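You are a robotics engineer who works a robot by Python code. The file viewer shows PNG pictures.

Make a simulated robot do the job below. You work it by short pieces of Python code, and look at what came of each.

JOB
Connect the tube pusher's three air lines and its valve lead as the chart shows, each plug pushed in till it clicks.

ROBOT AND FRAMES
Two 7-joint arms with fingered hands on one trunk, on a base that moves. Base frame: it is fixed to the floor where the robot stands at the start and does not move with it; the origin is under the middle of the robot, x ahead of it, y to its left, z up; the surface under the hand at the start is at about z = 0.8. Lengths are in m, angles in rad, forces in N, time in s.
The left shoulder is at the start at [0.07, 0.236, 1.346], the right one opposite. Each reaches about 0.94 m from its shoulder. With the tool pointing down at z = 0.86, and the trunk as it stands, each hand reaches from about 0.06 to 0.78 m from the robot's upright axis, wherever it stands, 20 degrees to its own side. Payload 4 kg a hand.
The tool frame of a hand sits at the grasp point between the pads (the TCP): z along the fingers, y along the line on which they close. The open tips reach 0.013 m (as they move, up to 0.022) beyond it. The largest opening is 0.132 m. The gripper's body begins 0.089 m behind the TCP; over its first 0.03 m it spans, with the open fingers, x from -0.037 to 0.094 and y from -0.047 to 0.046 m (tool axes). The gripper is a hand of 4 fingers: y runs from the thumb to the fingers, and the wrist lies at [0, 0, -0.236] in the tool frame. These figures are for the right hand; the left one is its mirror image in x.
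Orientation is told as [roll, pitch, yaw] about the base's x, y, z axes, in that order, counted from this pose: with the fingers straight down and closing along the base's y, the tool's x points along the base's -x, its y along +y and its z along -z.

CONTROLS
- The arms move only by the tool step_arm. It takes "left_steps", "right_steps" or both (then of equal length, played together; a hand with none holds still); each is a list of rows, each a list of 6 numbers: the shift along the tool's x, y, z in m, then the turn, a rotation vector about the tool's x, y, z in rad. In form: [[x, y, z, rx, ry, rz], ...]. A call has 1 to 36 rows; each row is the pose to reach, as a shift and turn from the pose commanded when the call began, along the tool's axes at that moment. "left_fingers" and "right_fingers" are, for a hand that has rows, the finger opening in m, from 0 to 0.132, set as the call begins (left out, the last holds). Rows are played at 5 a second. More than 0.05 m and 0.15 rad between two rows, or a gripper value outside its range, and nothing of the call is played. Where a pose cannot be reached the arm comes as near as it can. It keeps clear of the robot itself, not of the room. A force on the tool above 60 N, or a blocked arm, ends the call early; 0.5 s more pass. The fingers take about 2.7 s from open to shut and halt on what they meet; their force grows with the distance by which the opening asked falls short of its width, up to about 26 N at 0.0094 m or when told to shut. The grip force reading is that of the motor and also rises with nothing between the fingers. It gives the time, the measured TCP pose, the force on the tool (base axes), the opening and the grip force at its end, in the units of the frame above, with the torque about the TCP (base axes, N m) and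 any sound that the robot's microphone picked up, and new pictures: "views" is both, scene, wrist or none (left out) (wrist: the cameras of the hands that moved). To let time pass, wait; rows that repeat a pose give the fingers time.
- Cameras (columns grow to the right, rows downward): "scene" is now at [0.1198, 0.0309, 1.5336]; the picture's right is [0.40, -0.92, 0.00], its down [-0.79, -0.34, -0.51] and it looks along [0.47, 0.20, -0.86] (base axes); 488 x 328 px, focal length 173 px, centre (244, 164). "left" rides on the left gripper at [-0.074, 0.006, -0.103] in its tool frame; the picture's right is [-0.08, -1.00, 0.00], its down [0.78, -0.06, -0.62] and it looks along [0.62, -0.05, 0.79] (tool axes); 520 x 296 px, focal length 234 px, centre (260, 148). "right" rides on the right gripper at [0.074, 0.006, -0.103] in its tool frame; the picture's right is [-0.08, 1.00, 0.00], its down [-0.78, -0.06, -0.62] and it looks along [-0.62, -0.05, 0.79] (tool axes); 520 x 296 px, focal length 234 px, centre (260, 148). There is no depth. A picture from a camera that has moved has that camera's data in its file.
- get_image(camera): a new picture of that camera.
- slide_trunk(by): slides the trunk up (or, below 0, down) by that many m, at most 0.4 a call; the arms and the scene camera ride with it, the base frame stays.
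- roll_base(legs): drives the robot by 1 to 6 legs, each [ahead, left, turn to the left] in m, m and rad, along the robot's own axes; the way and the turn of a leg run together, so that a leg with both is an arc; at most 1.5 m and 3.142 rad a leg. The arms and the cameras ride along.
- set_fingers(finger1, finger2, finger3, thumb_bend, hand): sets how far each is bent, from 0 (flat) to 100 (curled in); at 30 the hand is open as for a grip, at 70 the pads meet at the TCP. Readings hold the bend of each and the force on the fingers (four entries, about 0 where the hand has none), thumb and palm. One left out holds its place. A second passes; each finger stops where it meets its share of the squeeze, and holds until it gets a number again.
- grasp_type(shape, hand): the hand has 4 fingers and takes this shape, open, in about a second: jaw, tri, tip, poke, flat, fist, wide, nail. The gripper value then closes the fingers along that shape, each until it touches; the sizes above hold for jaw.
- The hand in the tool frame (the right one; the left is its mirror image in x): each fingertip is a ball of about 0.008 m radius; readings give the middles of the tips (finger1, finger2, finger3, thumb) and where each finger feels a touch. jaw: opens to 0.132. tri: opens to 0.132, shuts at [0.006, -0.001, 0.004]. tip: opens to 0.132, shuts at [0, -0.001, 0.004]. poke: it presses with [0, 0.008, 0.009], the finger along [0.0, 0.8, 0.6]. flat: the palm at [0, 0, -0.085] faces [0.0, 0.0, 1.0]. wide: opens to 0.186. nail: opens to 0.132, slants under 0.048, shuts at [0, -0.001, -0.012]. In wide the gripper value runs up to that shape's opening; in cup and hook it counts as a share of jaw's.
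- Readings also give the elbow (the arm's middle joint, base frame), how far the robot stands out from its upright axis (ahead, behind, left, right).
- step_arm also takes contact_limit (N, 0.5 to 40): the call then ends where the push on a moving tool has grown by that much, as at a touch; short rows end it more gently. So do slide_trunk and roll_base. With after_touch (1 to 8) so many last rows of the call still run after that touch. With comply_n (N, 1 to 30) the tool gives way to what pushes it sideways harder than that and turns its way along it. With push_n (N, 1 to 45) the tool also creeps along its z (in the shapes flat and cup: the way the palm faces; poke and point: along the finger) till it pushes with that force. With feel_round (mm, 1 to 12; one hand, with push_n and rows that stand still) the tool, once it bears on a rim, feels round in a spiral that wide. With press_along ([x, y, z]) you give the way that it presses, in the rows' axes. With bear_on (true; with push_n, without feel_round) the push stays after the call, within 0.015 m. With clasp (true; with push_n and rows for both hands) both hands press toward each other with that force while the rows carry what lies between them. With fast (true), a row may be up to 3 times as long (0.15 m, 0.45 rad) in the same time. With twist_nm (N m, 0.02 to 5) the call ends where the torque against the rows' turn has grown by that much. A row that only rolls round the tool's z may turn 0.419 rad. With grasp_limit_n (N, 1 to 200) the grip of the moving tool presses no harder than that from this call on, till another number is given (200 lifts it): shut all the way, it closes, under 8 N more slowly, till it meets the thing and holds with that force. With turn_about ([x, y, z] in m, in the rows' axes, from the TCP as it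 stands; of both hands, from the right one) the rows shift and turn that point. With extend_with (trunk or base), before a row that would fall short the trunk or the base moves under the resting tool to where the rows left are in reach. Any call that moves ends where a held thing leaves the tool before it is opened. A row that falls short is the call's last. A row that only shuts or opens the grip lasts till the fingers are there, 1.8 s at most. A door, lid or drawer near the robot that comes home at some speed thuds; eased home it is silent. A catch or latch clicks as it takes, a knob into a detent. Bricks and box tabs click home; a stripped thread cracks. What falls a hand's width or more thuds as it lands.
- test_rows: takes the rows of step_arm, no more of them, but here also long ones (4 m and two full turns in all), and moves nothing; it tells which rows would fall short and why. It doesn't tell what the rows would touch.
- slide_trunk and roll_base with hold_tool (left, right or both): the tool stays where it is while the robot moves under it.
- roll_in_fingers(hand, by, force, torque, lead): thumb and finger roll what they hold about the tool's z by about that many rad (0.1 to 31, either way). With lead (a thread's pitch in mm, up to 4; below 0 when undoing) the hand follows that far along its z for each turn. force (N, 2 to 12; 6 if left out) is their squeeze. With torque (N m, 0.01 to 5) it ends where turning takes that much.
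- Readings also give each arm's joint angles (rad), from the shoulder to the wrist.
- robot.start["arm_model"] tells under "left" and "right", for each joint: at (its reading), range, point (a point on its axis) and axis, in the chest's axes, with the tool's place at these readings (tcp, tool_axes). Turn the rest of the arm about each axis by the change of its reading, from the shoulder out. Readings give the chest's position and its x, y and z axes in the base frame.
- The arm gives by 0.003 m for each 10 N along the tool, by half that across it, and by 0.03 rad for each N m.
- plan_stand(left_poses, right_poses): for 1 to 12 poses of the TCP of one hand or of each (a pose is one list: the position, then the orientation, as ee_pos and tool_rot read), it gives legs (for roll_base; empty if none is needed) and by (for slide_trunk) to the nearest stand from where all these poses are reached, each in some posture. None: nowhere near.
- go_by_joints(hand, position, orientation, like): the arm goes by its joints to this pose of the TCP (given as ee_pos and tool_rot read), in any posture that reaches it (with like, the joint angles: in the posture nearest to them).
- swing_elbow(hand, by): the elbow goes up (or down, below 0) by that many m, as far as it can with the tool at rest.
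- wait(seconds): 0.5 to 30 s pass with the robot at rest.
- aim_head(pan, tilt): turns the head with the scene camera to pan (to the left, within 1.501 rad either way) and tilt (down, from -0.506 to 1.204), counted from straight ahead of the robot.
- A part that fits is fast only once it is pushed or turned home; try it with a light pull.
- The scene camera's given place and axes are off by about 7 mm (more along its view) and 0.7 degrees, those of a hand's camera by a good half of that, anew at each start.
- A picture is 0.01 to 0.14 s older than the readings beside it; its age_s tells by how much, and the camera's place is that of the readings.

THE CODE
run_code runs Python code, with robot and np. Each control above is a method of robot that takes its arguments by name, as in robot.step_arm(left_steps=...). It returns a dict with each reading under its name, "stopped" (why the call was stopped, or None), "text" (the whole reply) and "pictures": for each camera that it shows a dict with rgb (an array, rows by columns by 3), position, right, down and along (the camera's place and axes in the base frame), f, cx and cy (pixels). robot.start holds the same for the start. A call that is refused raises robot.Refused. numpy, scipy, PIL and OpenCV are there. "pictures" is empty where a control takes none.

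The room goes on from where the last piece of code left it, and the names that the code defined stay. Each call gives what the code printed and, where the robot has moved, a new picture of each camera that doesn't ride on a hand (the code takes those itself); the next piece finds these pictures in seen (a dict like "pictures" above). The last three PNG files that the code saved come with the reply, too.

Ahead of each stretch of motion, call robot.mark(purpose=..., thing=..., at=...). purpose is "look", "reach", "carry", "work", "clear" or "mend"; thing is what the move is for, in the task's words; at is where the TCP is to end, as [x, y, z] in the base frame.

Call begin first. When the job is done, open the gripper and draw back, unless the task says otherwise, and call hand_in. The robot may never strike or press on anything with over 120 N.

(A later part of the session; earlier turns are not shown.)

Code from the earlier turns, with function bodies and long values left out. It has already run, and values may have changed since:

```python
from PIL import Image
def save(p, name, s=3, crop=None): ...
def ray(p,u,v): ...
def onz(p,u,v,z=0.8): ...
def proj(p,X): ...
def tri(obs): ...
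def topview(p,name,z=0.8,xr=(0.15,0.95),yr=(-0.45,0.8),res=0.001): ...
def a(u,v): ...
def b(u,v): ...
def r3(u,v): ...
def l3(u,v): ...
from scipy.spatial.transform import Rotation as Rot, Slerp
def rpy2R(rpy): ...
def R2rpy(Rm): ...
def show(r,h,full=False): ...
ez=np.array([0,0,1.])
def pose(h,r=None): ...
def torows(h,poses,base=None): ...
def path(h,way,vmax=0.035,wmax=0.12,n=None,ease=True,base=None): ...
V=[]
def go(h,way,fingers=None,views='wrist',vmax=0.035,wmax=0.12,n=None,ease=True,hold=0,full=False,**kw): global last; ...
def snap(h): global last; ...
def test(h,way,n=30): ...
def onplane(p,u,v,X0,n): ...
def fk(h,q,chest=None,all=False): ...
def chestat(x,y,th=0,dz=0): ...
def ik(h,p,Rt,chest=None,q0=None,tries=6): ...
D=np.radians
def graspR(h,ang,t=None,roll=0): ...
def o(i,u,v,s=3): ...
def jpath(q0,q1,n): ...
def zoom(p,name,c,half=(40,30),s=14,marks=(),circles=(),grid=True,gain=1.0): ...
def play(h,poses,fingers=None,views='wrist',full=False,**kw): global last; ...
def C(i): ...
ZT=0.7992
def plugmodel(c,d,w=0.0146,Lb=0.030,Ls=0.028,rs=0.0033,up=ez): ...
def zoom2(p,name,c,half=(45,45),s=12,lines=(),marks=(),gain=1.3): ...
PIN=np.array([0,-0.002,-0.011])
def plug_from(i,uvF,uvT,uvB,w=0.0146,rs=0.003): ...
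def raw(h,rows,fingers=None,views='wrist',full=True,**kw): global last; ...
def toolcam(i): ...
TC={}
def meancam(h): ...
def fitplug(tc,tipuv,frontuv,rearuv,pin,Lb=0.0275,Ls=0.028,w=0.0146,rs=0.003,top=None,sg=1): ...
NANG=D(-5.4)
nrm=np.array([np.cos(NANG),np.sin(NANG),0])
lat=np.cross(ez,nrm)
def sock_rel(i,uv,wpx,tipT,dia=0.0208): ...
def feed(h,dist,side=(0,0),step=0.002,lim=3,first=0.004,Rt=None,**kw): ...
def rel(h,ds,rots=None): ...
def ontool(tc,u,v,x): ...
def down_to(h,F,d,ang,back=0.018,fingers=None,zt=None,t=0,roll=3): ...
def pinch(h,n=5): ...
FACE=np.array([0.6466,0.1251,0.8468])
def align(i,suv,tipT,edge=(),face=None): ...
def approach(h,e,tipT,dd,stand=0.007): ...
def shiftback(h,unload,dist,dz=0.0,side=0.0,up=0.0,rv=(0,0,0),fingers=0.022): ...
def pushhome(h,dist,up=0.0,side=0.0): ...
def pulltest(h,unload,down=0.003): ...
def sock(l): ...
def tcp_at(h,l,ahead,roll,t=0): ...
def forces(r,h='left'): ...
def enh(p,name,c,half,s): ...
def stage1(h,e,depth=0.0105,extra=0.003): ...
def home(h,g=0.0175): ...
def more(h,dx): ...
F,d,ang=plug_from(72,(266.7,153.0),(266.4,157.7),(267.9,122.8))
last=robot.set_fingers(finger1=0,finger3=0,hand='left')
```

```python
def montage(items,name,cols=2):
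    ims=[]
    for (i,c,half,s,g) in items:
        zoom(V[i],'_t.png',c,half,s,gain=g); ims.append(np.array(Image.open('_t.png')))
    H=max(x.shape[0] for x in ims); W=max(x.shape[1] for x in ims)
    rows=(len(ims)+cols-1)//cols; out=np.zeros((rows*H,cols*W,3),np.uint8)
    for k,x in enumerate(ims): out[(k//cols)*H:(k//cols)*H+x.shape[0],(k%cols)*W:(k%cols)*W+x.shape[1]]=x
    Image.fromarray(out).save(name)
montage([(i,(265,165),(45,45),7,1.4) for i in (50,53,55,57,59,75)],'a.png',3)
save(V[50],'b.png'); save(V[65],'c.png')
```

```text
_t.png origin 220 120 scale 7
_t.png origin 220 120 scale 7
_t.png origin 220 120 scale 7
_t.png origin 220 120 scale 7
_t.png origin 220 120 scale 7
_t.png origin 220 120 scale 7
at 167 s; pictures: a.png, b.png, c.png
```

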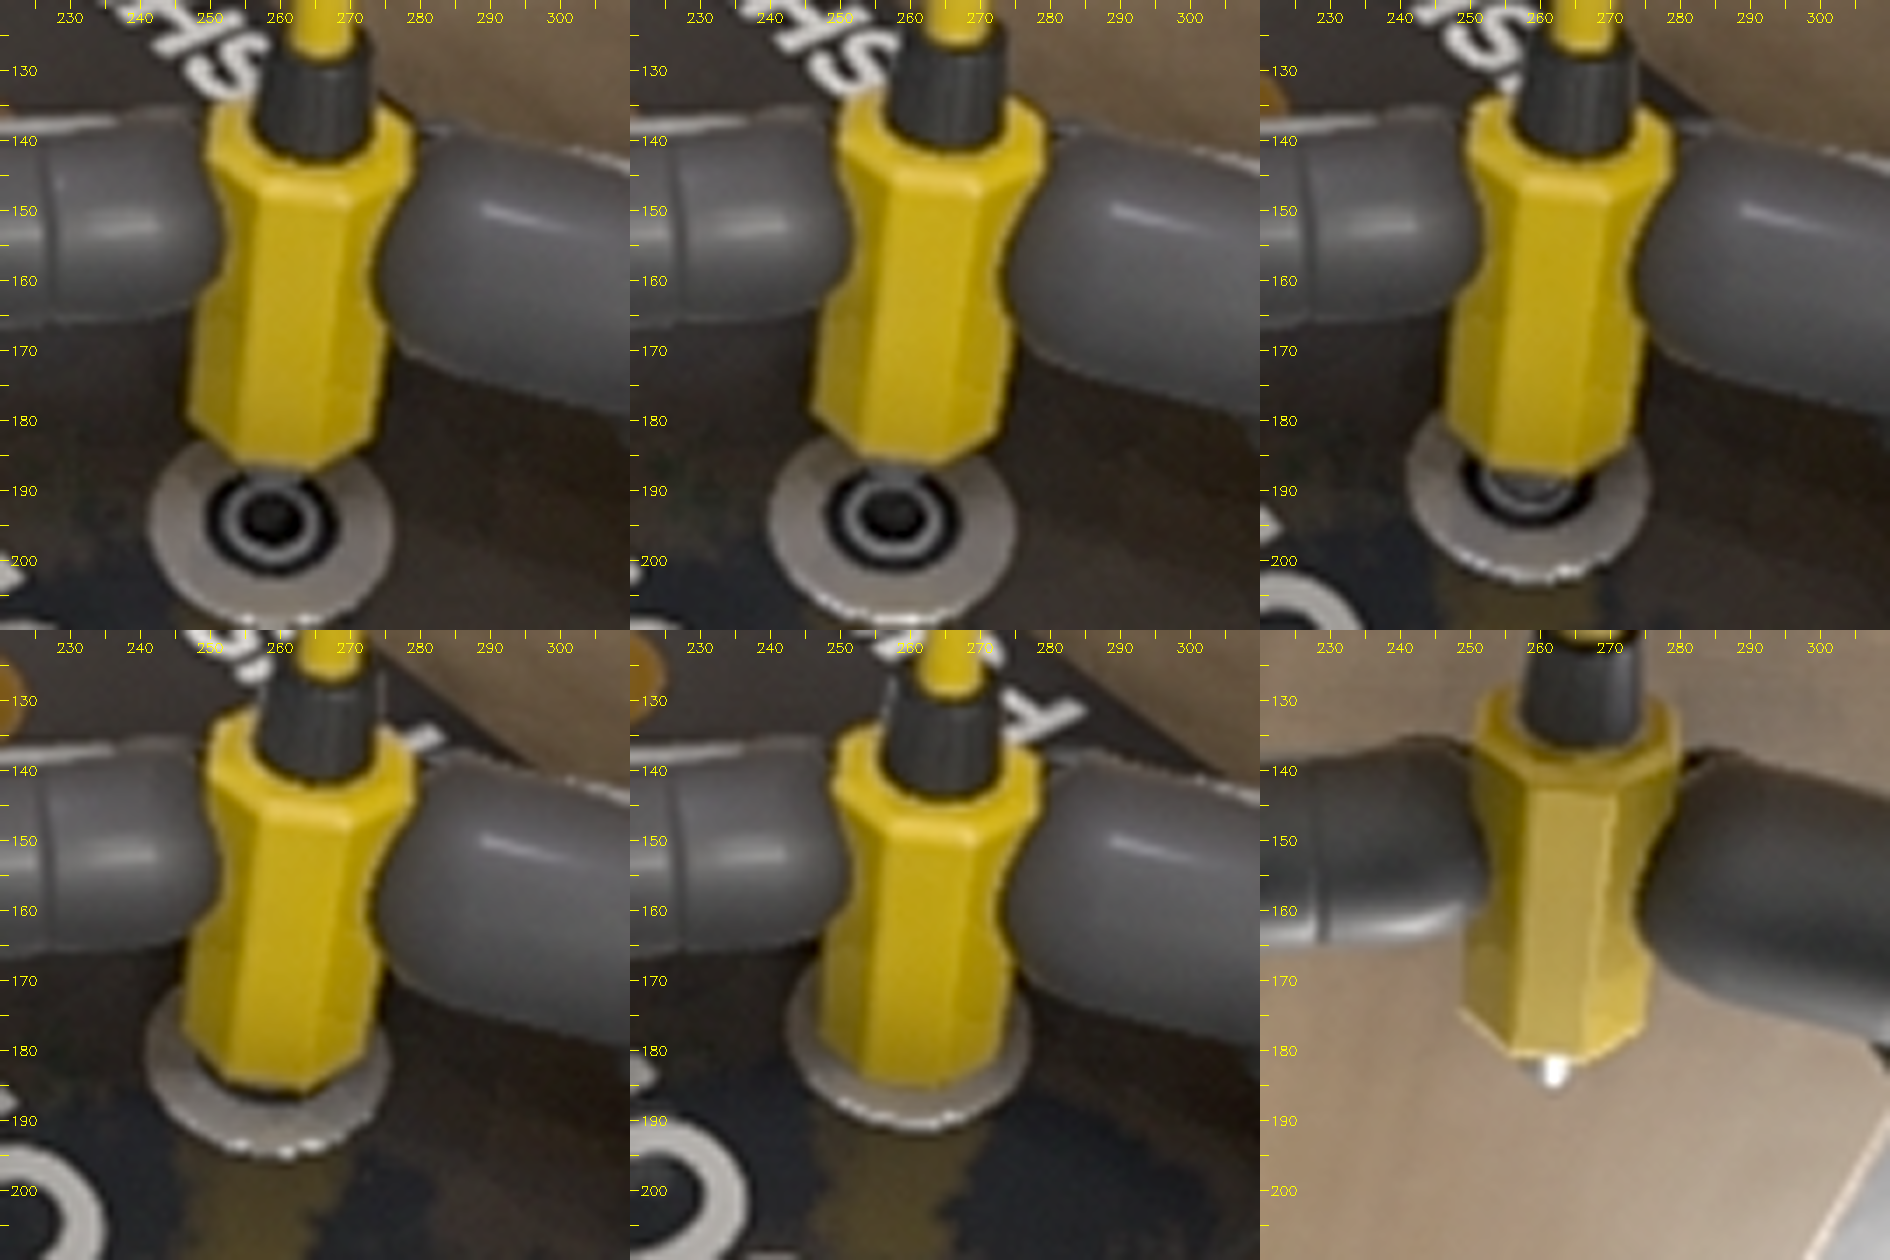

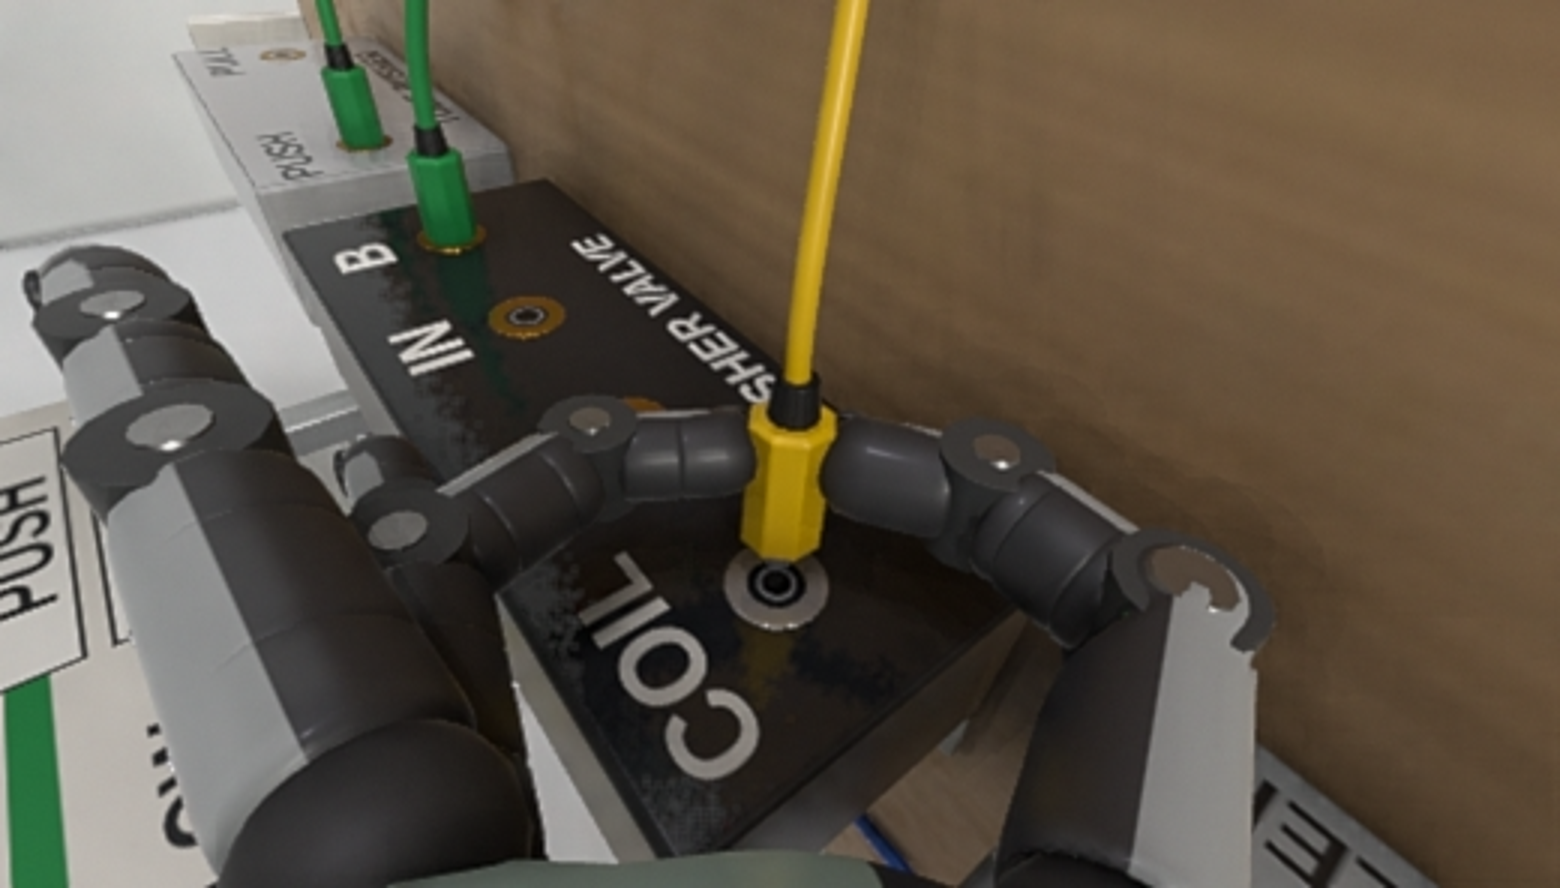

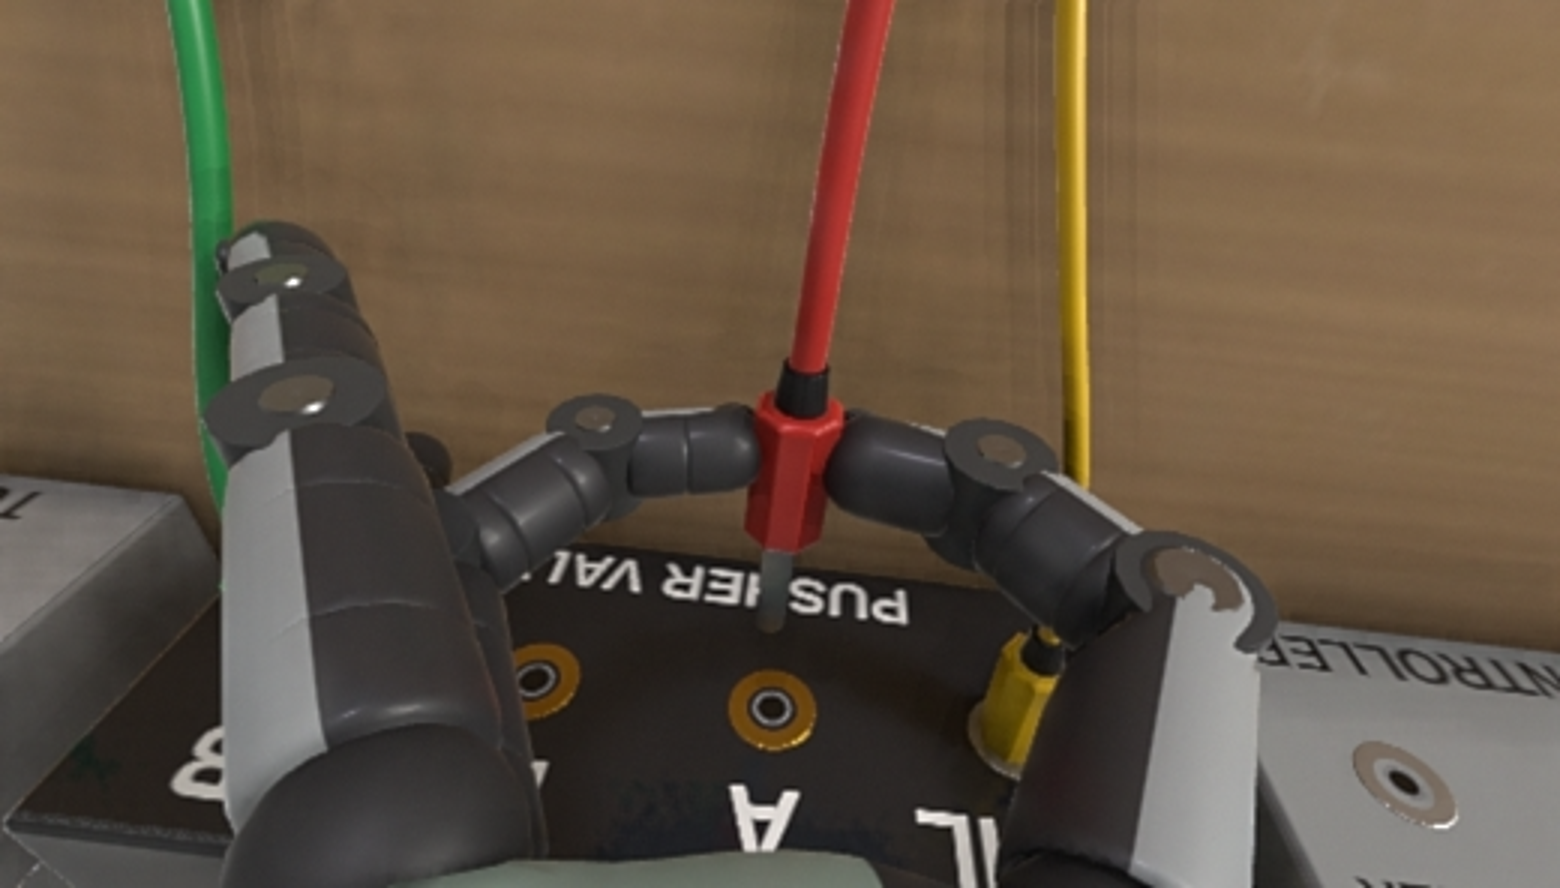

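```python
tc=TC['left']
print('COIL grip'); fitplug(tc,(259,189),(259.3,186.8),(263.3,149.0),(0,-0.0015,-0.012),top=0.0073,Lb=0.0265,Ls=0.0085)
print('now'); fitplug(tc,(261.5,185),(261.3,181.3),(263.7,142.8),(0,-0.0015,-0.012),top=0.0073,Lb=0.0265,Ls=0.0085)
for i in (46,47,48,49,50,58,59):
    if 'tcp' in V[i]:
        p,R_=V[i]['tcp']; print(i,V[i]['h'],p,np.degrees(R2rpy(R_)).round(1), 'x axis',R_[:,0], 'to face',(FACE-p)@nrm,'l',(p-FACE)@lat)
print(PIN)
montage([(i,(265,165),(45,45),7,1.4) for i in (45,46,47,48,49,58)],'a.png',3)
save(V[59],'b.png')
```

```text
COIL grip
front [ 0.0186 -0.0002 -0.0115] pitch up -2.7 yaw -0.8 tip [ 0.0271 -0.0003 -0.0111] res [-0.5  1.2  0.8 -2.1 -0.1  0.8  0.8 -0.4]
now
front [ 0.0148 -0.001  -0.0115] pitch up -2.4 yaw -2.9 tip [ 0.0233 -0.0014 -0.0112] res [-0.6  0.4  0.9 -0.7 -0.2  0.3  0.6 -0.1]
47 left [0.4777 0.1352 0.896 ] [ 6.1  0.1 99.6] x axis [ 0.1664 -0.9861  0.001 ] to face 0.16910090978597714 l -0.005839718277005959
49 left [0.609  0.3851 0.838 ] [ 49.9   2.6 177.8] x axis [ 0.9982 -0.0375  0.046 ] to face 0.0619012913318895 l 0.25530763821602465
50 left [0.637  0.3816 0.8396] [ 50.2   3.  178.3] x axis [ 0.9982 -0.0295  0.052 ] to face 0.03369617722638844 l 0.2544582041128323
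58 left [0.6488 0.3852 0.8427] [ 50.    2.5 178.5] x axis [ 0.9987 -0.0256  0.043 ] to face 0.02228733597201871 l 0.25915270528256185
59 left [0.6469 0.3848 0.8431] [ 50.2   3.  178.3] x axis [ 0.9982 -0.0295  0.053 ] to face 0.024141260379437167 l 0.2585756747014154
[ 0.    -0.002 -0.011]
_t.png origin 220 120 scale 7
_t.png origin 220 120 scale 7
_t.png origin 220 120 scale 7
_t.png origin 220 120 scale 7
_t.png origin 220 120 scale 7
_t.png origin 220 120 scale 7
at 167 s; pictures: _t.png, a.png, b.png
```

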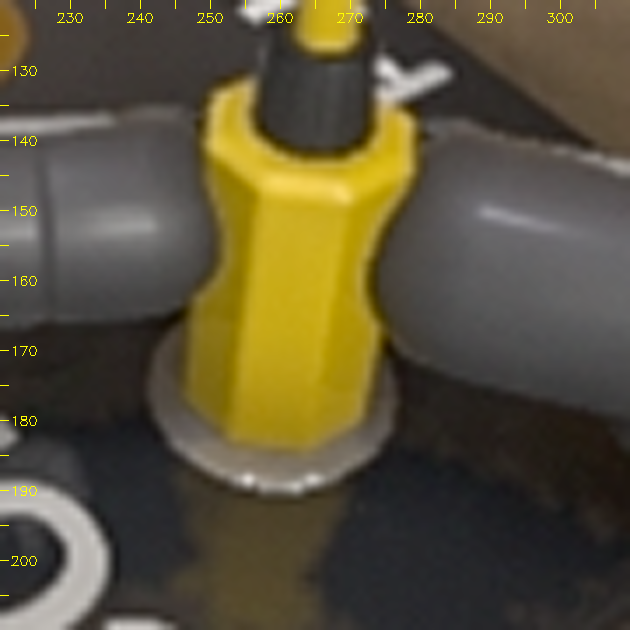

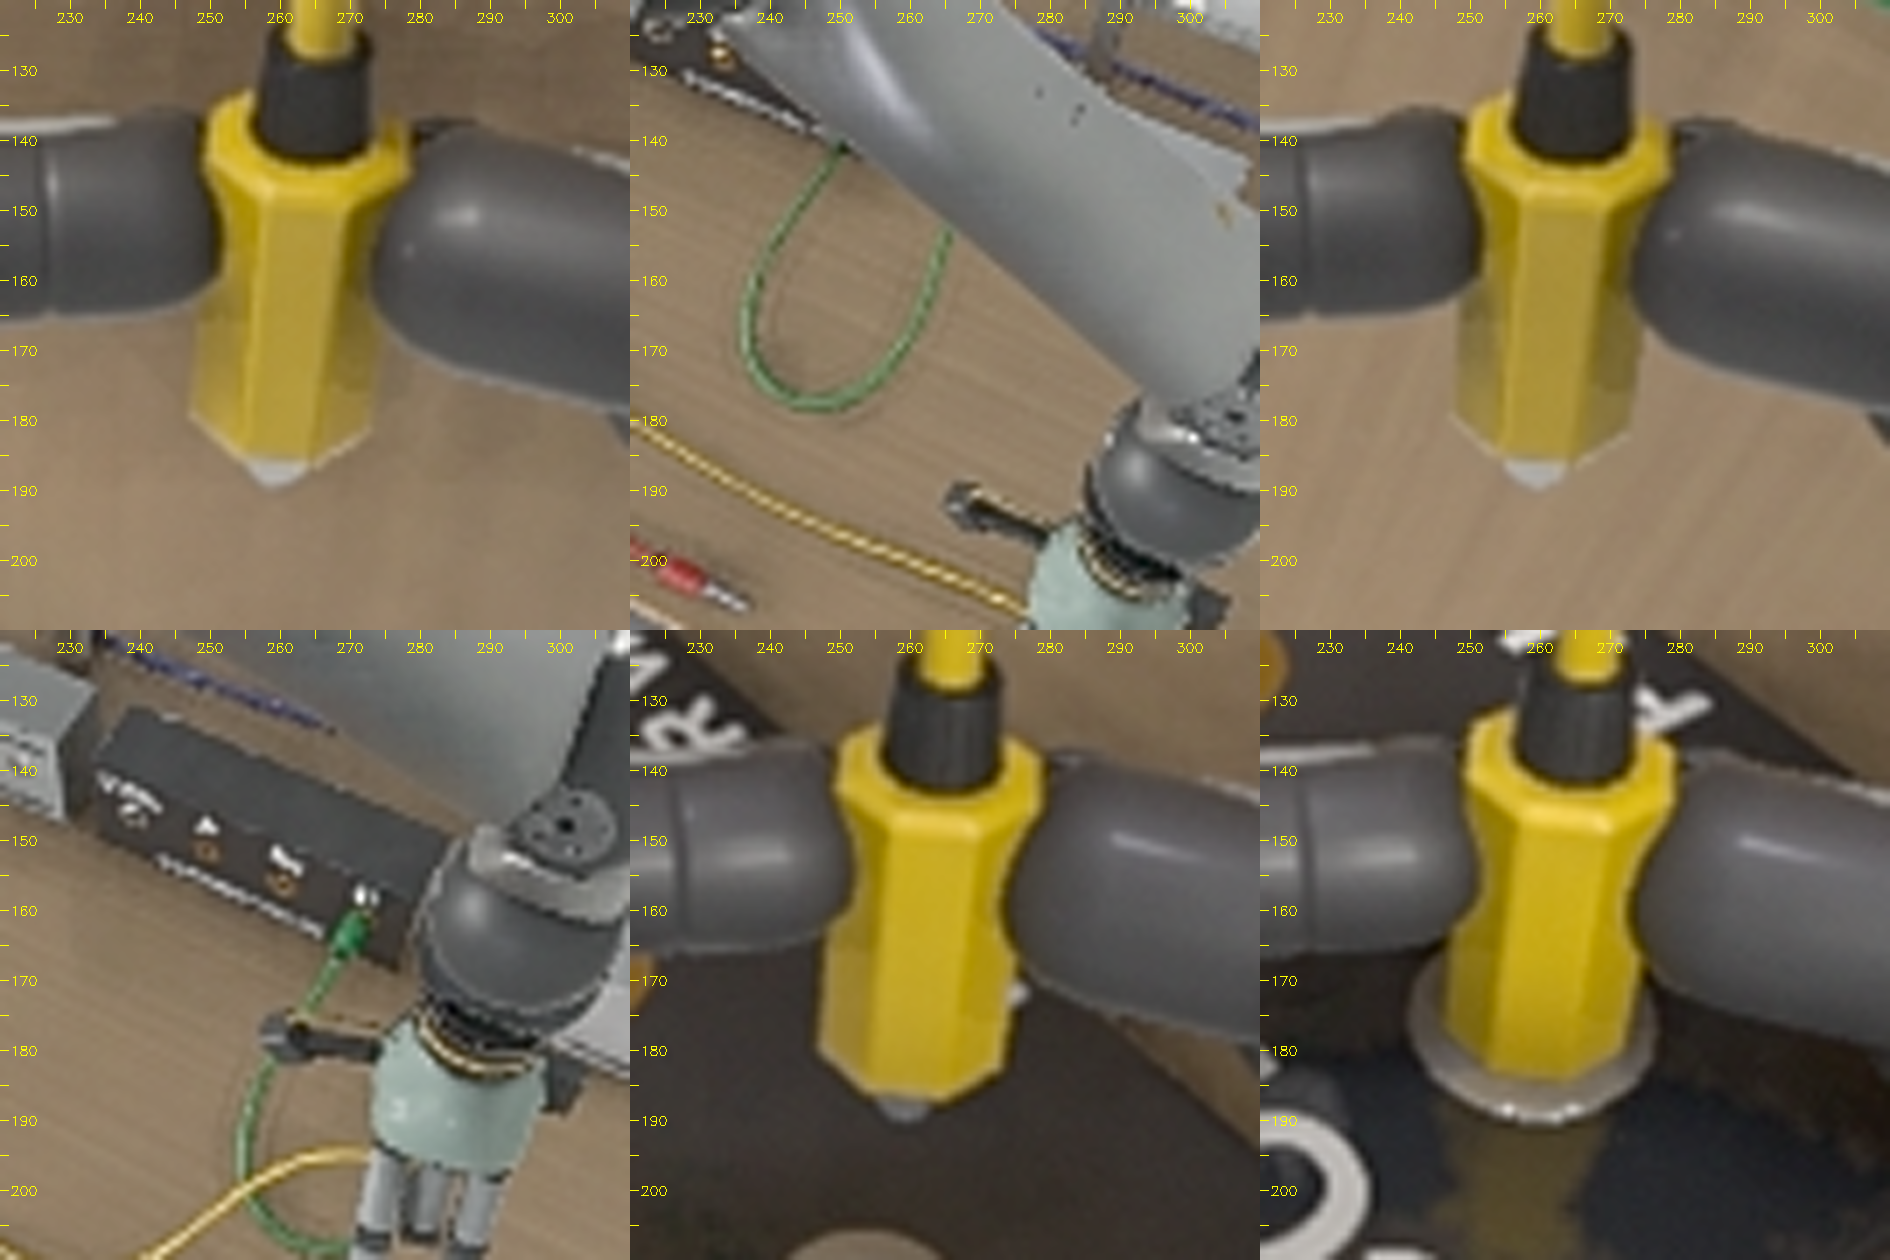

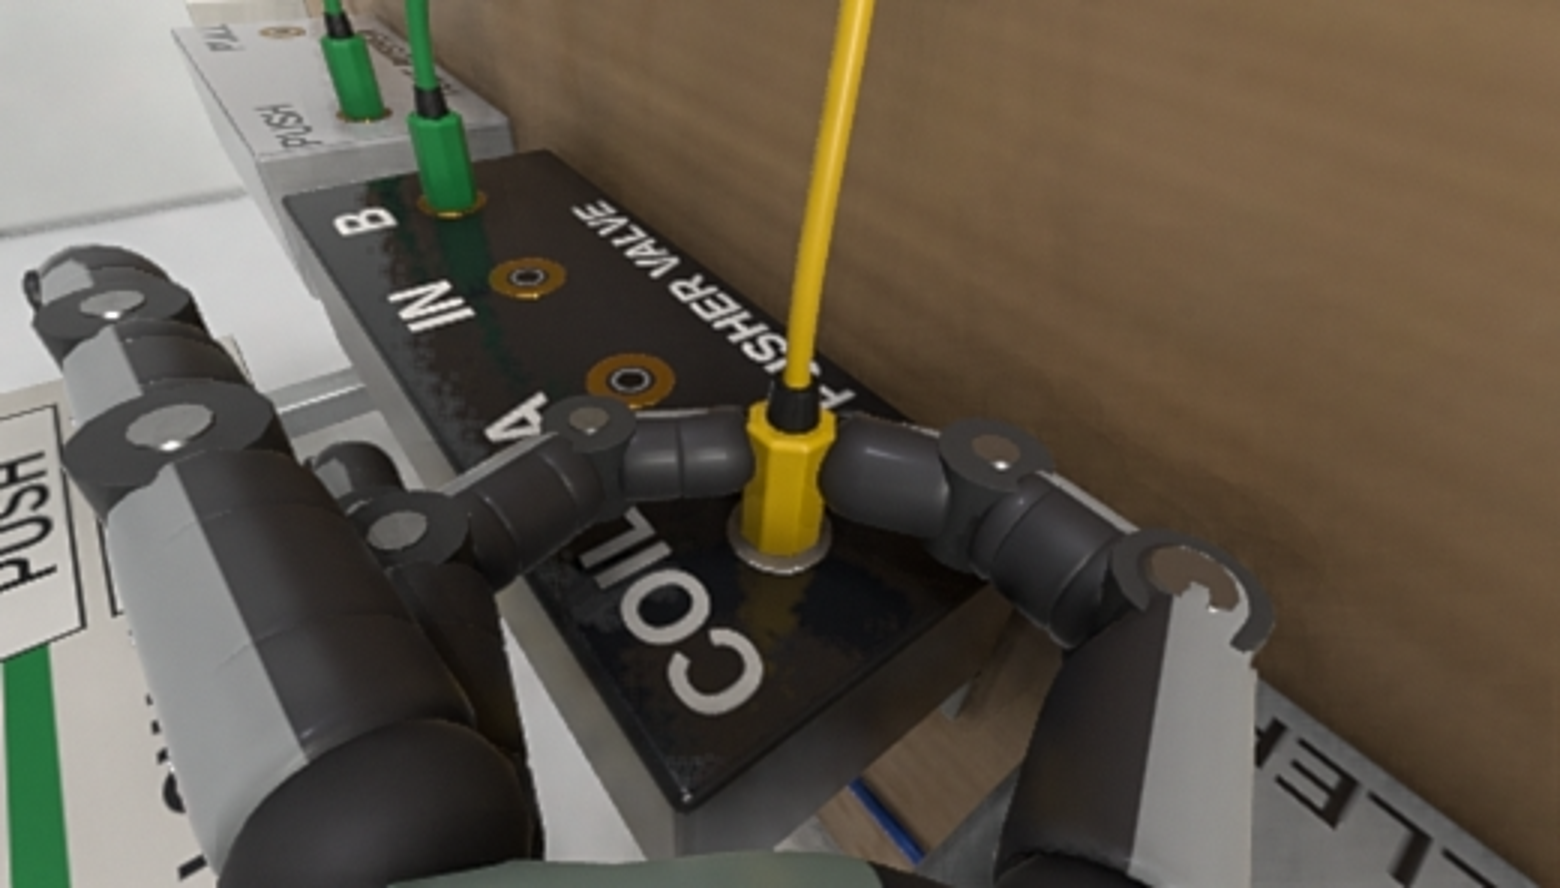

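```python
def camof(i):
    tp,tR=V[i]['tcp']; t_=TC[V[i]['h']]; q=dict(C(i)); q['position']=tp+tR@t_['position']
    for k in ('right','down','along'): q[k]=tR@t_[k]
    return q
def rl(X): return np.array([(X-FACE)@nrm,(X-FACE)@lat,X[2]]).round(4)
F2=FACE-0.0035*nrm
for i,nm,uv in [(59,'valve top-left',(228.7,268.7)),(59,'valve bot-left',(328,193)),(59,'A',(210,126.5)),(59,'IN',(176,92.5)),(50,'COIL',(258.8,194.3)),(50,'valve top-left',(223,286)),(65,'A',(257.3,236.3)),(65,'IN',(179,226)),(65,'ctrl',(468.3,261)),(65,'ctrl edge',(421,256)),(65,'ctrl edge',(437,292))]:
    print(i,nm,rl(onplane(camof(i),*uv,F2,nrm)))
for i,uv in [(65,(470,212)),(65,(515,216)),(65,(220,184)),(65,(325,195)),(59,(183,50)),(59,(300,140)),(59,(430,233)),(59,(515,294))]:
    print(i,'foot',rl(onz(camof(i),*uv,ZT)))
zoom(V[65],'a.png',(460,250),(60,46),9,gain=1.3)
zoom(V[66],'b.png',(460,240),(60,56),9,gain=1.3)
zoom(V[68],'c.png',(460,240),(60,56),9,gain=1.3)
```

```text
59 valve top-left [-0.0035  0.2988  0.8928]
59 valve bot-left [-0.0035  0.2994  0.8258]
59 A [-0.0035  0.21    0.8493]
59 IN [-0.0035  0.1539  0.8489]
50 COIL [-0.0035  0.2677  0.8498]
50 valve top-left [-0.0035  0.2962  0.8935]
65 A [-0.0035  0.2107  0.8485]
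65 IN [-0.0035  0.1533  0.8472]
65 ctrl [-0.0035  0.3617  0.8494]
65 ctrl edge [-0.0035  0.328   0.8496]
65 ctrl edge [-0.0035  0.3266  0.8734]
65 foot [-0.0008  0.3972  0.7992]
65 foot [-0.0019  0.4362  0.7992]
65 foot [-0.0015  0.1732  0.7992]
65 foot [-0.0022  0.2675  0.7992]
59 foot [-0.0006  0.0643  0.7992]
59 foot [0.0024 0.2539 0.7992]
59 foot [-0.0002  0.3476  0.7992]
59 foot [-0.0011  0.3838  0.7992]
a.png origin 400 204 scale 9
b.png origin 400 184 scale 9
c.png origin 400 184 scale 9
at 167 s; pictures: a.png, b.png, c.png
```

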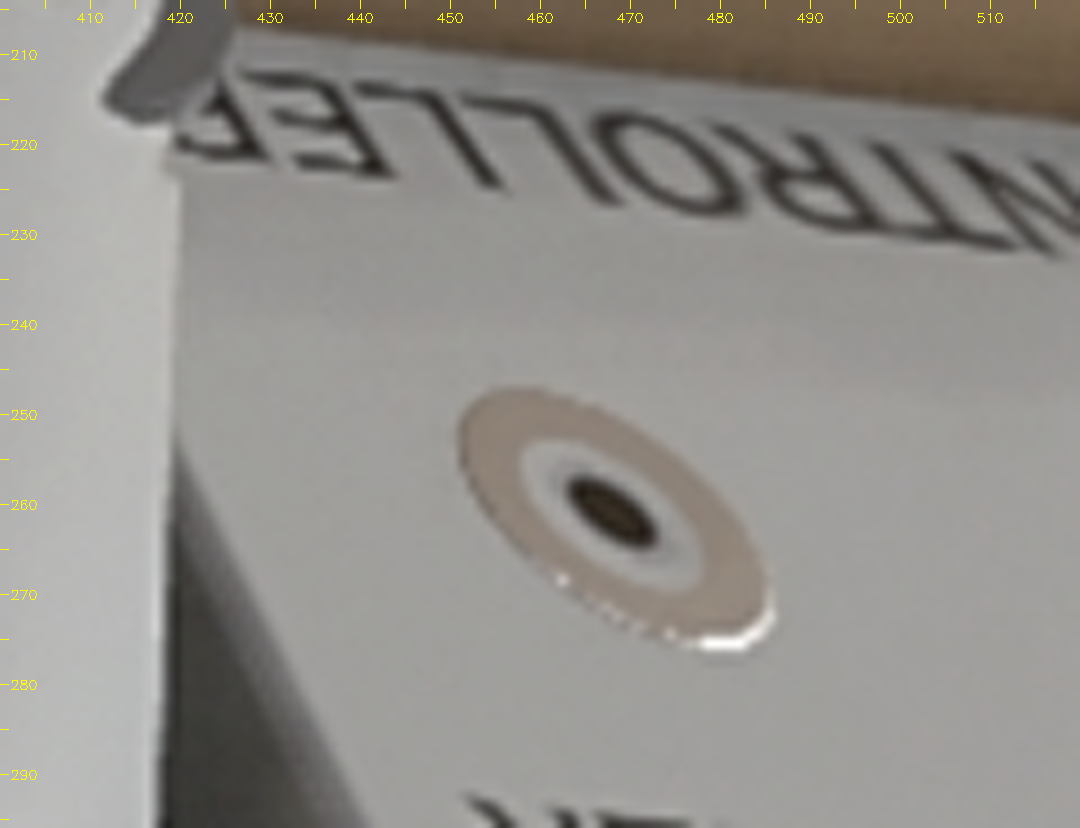

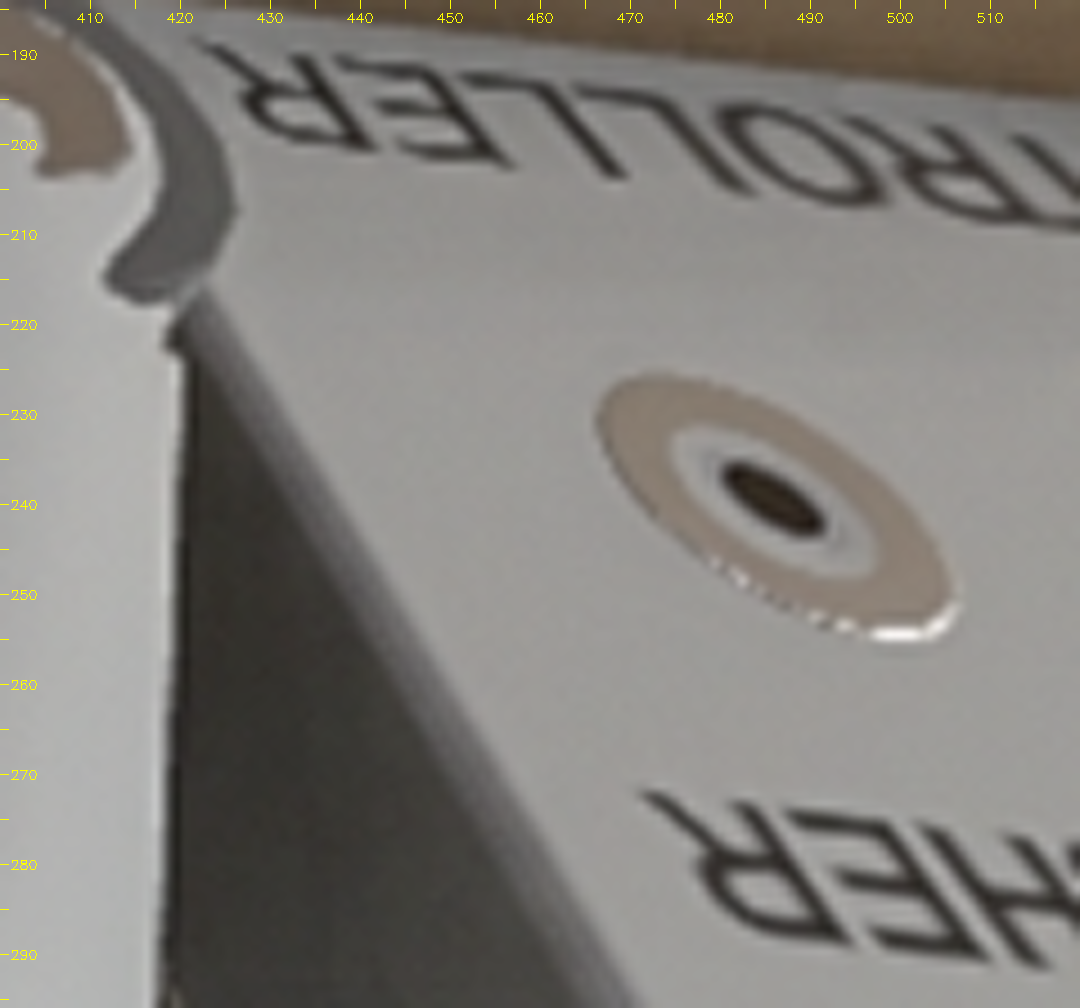

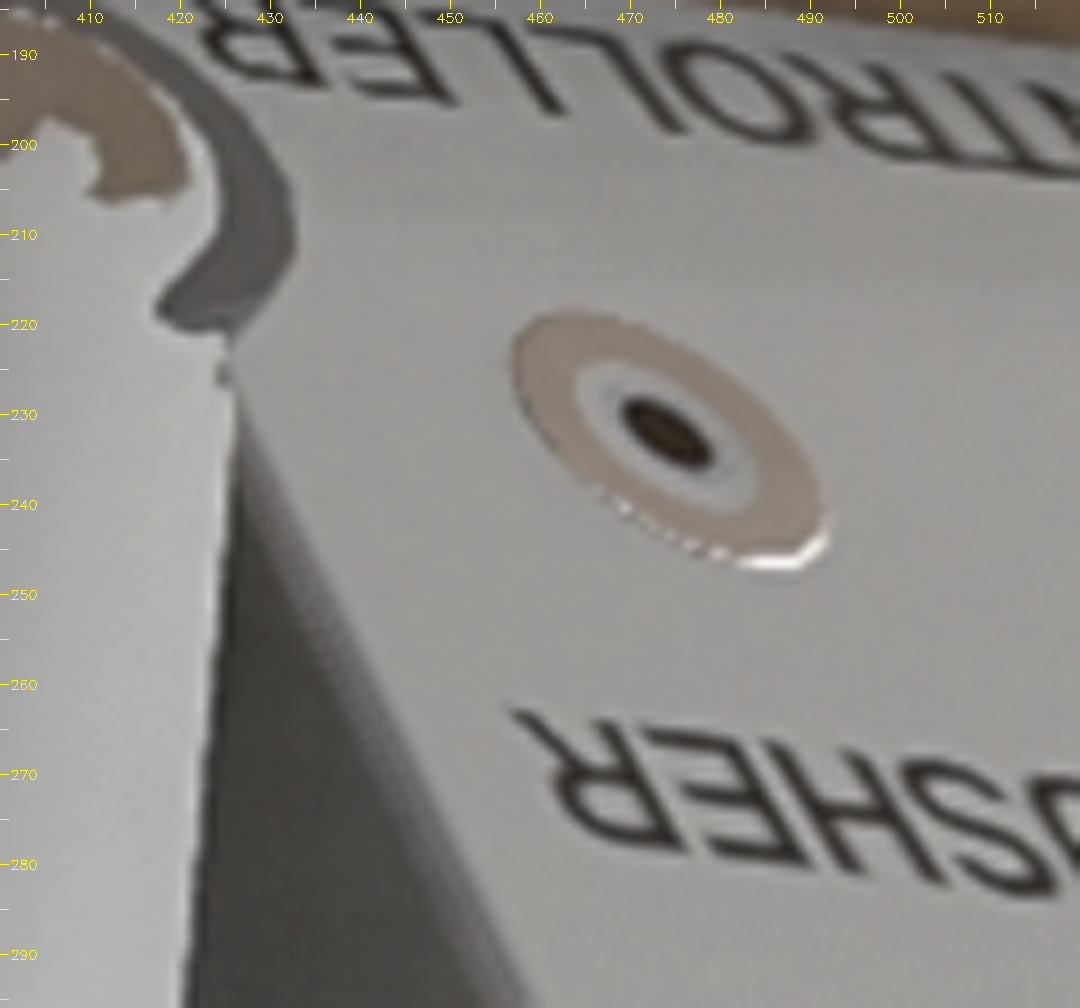

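```python
def Xtool(h,uv,wpx,dia):
    t_=TC[h]; dep=dia*t_['f']/wpx
    return t_['position']+dep*(t_['along']+t_['right']*(uv[0]-t_['cx'])/t_['f']+t_['down']*(uv[1]-t_['cy'])/t_['f'])
for i,uv,w in [(50,(258.8,194.5),35.0),(53,(257.5,193.8),35.3),(55,(258.2,187.6),34.7),(57,(258.3,181.3),34.8),(58,(259.3,176.0),35.2),(59,(259.7,177.5),35.0)]:
    Xt=Xtool('left',uv,w,0.0209); tp,tR=V[i]['tcp']; print(i,Xt.round(4),rl(tp+tR@Xt))
Rp=graspR('left',NANG,D(6),D(-47))@Rot.from_rotvec([0,0,D(2)]).as_matrix()
print(np.degrees(R2rpy(Rp)),Rp[:,0],NANG)
```

```text
50 [ 0.0312 -0.0006 -0.0145] [-0.0038  0.268   0.85  ]
53 [ 0.03    0.0003 -0.0151] [-0.0034  0.2674  0.8493]
55 [ 0.0289 -0.0001 -0.0112] [-0.0031  0.267   0.8493]
57 [ 0.0256  0.0001 -0.0091] [-0.0015  0.2674  0.8497]
58 [ 0.022  -0.0002 -0.0083] [-0.0011  0.2671  0.8488]
59 [ 0.0232 -0.0005 -0.0083] [-0.0017  0.2667  0.8492]
[ 47.0421   5.5531 177.6293] [ 0.9945 -0.0412  0.0968] -0.0942477796076938
at 167 s; pictures: none, as the robot has not moved
```

```python
tipT=np.array([0.0265,-0.0012,-0.0108])
SP=FACE+lat*0.3605-0.003*nrm; SP[2]=0.8493
goal=SP-0.013*nrm-Rp@tipT
p0,R_=pose('left')
way=[(np.array([0.385,0.548,0.850]),graspR('left',D(78),D(1),D(-8))),
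     (np.array([0.49,0.535,0.865]),graspR('left',D(30),D(3),D(-28))),
     (goal-0.045*nrm+ez*0.003,Rp),(goal,Rp)]
t=test('left',way); print(goal)
```

```text
every row is in reach
left fingertips at the last pose, as now bent (base frame): [[0.605, 0.42, 0.919], [0.636, 0.48, 0.856], [0.652, 0.42, 0.904], [0.639, 0.499, 0.839]]
[0.6385 0.4779 0.8403]
at 167 s; pictures: scene
```

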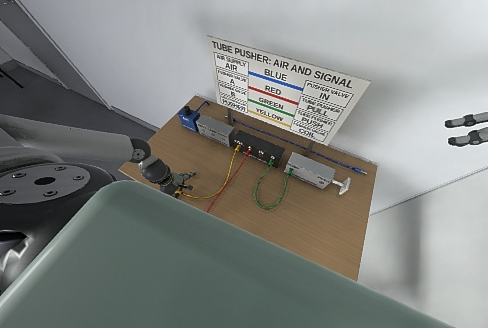

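```python
Rp=graspR('left',NANG,D(6),D(-46))@Rot.from_rotvec([0,0,D(2)]).as_matrix()
goal=SP-0.013*nrm-Rp@tipT
way[2]=(goal-0.045*nrm+ez*0.003,Rp); way[3]=(goal,Rp)
r=go('left',way,vmax=0.025,wmax=0.10,full=True)
save(V[-1],'a.png'); zoom(V[-1],'b.png',(262,175),(45,45),10,gain=1.2)
```

```text
t 172.5 stopped None
left pos [0.6365, 0.4781, 0.8405] rot [0.802, 0.098, 3.102] F [-0.4, 0.0, 0.0] M [0.02, 0.01, -0.01] open 0.1045 grip 15.4
   q [1.162, 0.951, -1.813, 1.038, -0.731, 0.857, 0.169] elbow [0.3755, 0.6349, 1.2379]
   tips [[-0.0226, 0.1024, -0.0125], [0.0006, 0.0115, -0.0112], [0.0225, 0.0851, 0.0014], [-0.0006, -0.0144, -0.0126]] bend [2.0, 73.0, 18.0, 90.0] ff [0.0, 15.4, 0.1, 0.0, 15.5, 0.0]
  > left_touch: [-, [0.0, 0.0058, -0.0125], -, [-0.0005, -0.0091, -0.0132]]
  > left joints allow a turn about the tool's z of: [3.84, -3.316]
   rows 23 miss [-0.002   0.0001  0.0004]
   view 76
b.png origin 217 130 scale 10
at 172 s; pictures: scene, a.png, b.png
```

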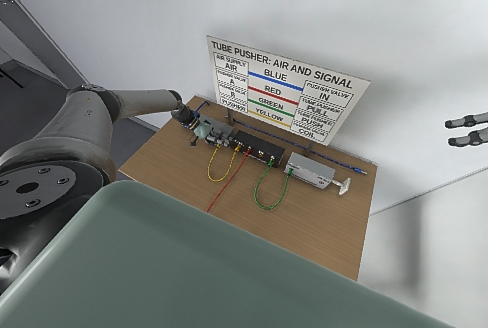

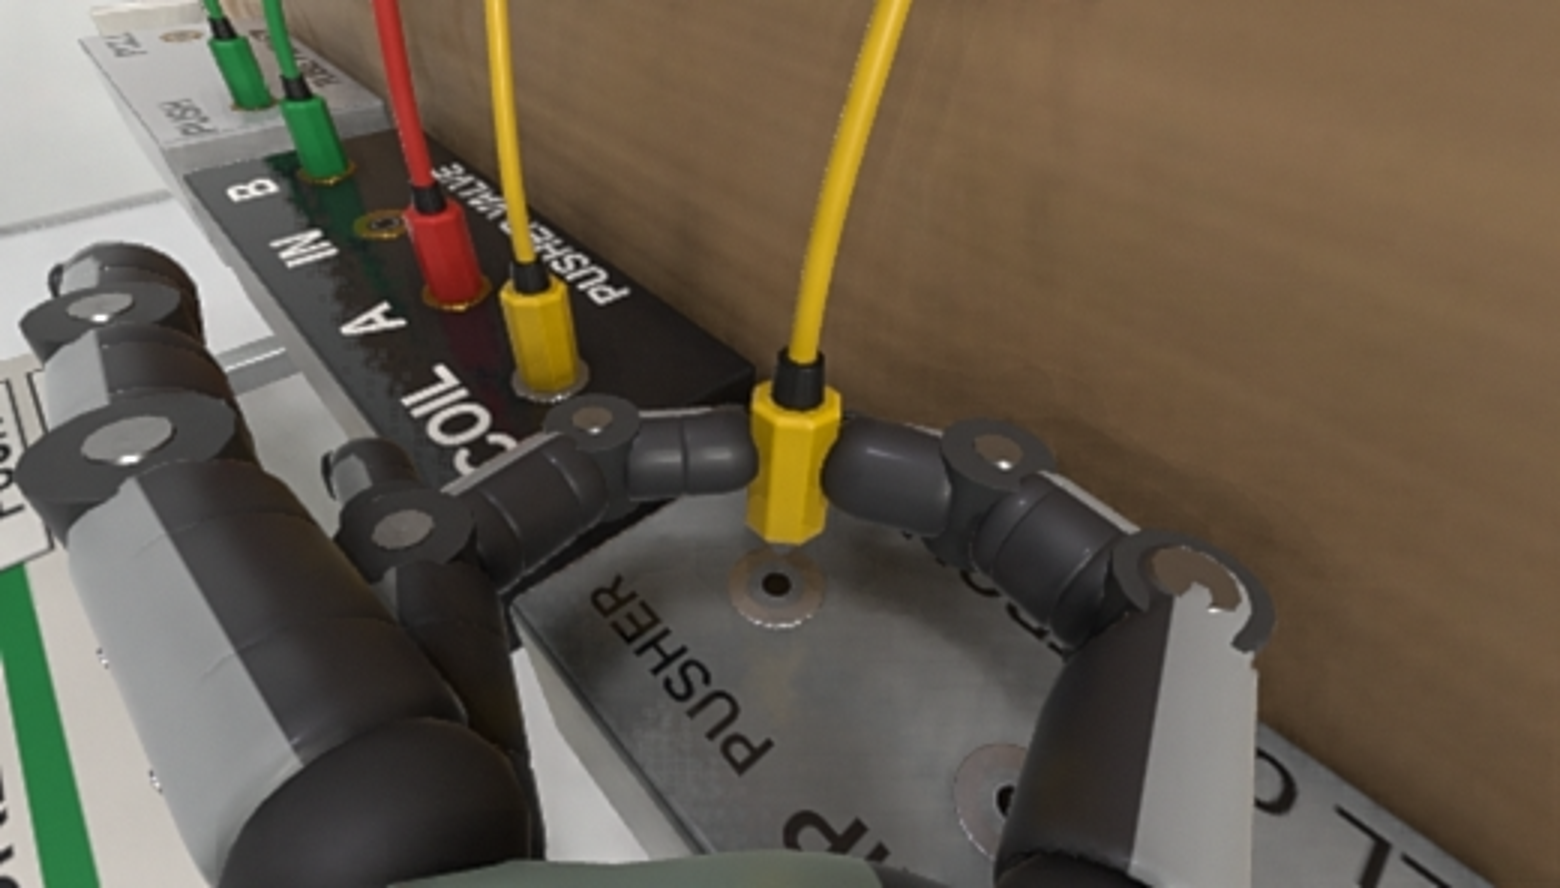

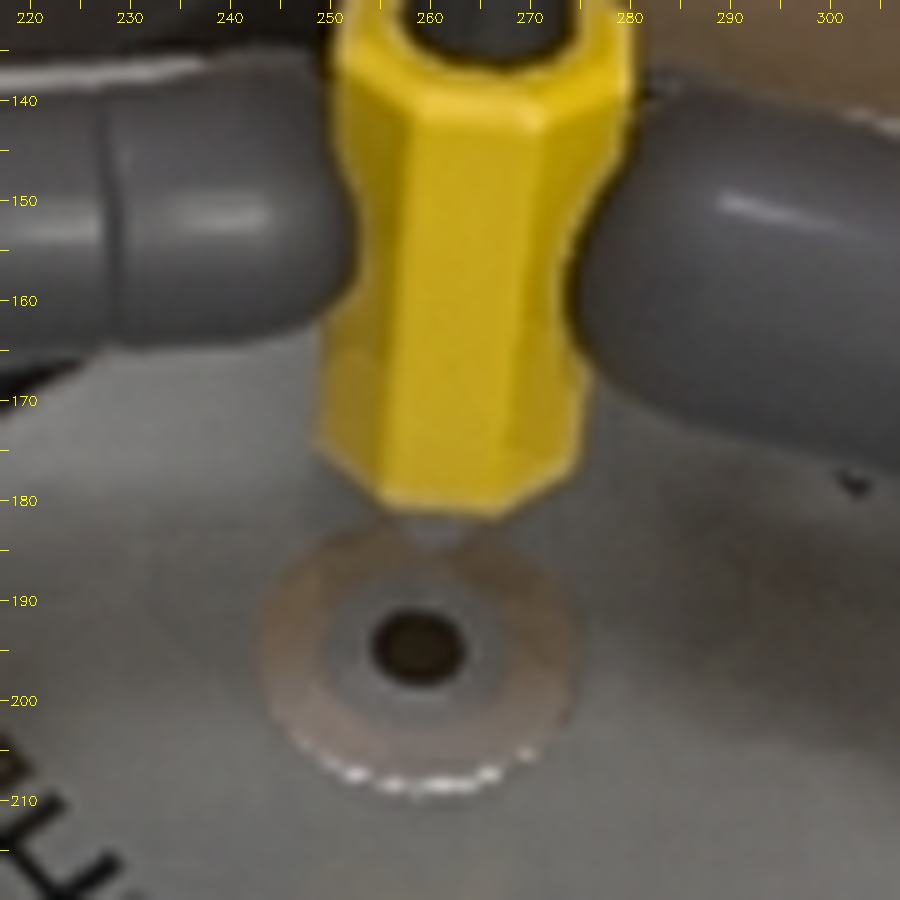

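```python
for w in (32.4,32.8,33.2):
    X,e=sock_rel(76,(258.9,195.2),w,tipT,0.0209); print(rl(X),Xtool('left',(258.9,195.2),w,0.0209))
align(76,(258.9,195.2),tipT,edge=[(425,243),(495,292)],face=FACE-0.003*nrm)
print(proj(tc,tipT),proj(tc,np.array([0.0289,-0.0001,-0.0112])))
```

```text
socket [0.6763 0.4827 0.8486] from tip: ahead 0.0140 left -0.0016 up -0.0011
[-0.0041  0.3588  0.8486] [ 0.0402 -0.0013 -0.0073]
socket [0.6748 0.4836 0.8494] from tip: ahead 0.0124 left -0.0009 up -0.0004
[-0.0056  0.3595  0.8494] [ 0.0388 -0.0012 -0.0086]
socket [0.6734 0.4844 0.8501] from tip: ahead 0.0109 left -0.0002 up 0.0004
[-0.0071  0.3603  0.8501] [ 0.0374 -0.0011 -0.0098]
edge offs [-0.0024 -0.0023]
plane [0.6773 0.4821 0.848 ] ahead,left,up [ 0.0151 -0.0021 -0.0017]
height [0.6797 0.4807 0.8468] ahead,left,up [ 0.0175 -0.0033 -0.0029]
edge [0.678  0.4817 0.8477] ahead,left,up [ 0.0157 -0.0025 -0.002 ]
[260.4032 184.5172] [258.2695 187.6572]
at 172 s; pictures: none, as the robot has not moved
```

```python
robot.mark(purpose='work',thing='yellow plug into controller PUSHER',at=[0.660,0.477,0.842])
r=raw('left',rel('left',[(0.004,-0.0008,-0.0006),(0.008,-0.0014,-0.001),(0.0105,-0.0014,-0.001),(0.0115,-0.0014,-0.001)]),contact_limit=4); forces(r)
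zoom(V[-1],'b.png',(262,175),(35,35),13,gain=1.2)
```

```text
t 173.6 stopped None
left pos [0.6505, 0.4769, 0.84] rot [0.802, 0.098, 3.104] F [0.2, 0.6, -0.5] M [0.0, -0.02, -0.02] open 0.1045 grip 15.5
   q [1.169, 0.909, -1.827, 0.974, -0.737, 0.885, 0.164] elbow [0.387, 0.6266, 1.2386]
   tips [[-0.0226, 0.1024, -0.0125], [0.0006, 0.0115, -0.0112], [0.0225, 0.0851, 0.0014], [-0.0006, -0.0144, -0.0126]] bend [2.0, 73.0, 18.0, 90.0] ff [0.0, 15.3, 0.1, 0.1, 15.4, 0.1]
  > left_touch: [-, [0.0005, 0.0067, -0.0122], -, [0.0006, -0.0086, -0.0135]]
  > left joints allow a turn about the tool's z of: [3.84, -3.491]
   view 77
F ahead 0.1 left 0.6 up -0.5 heard None
b.png origin 227 140 scale 13
at 174 s; pictures: scene, b.png
```

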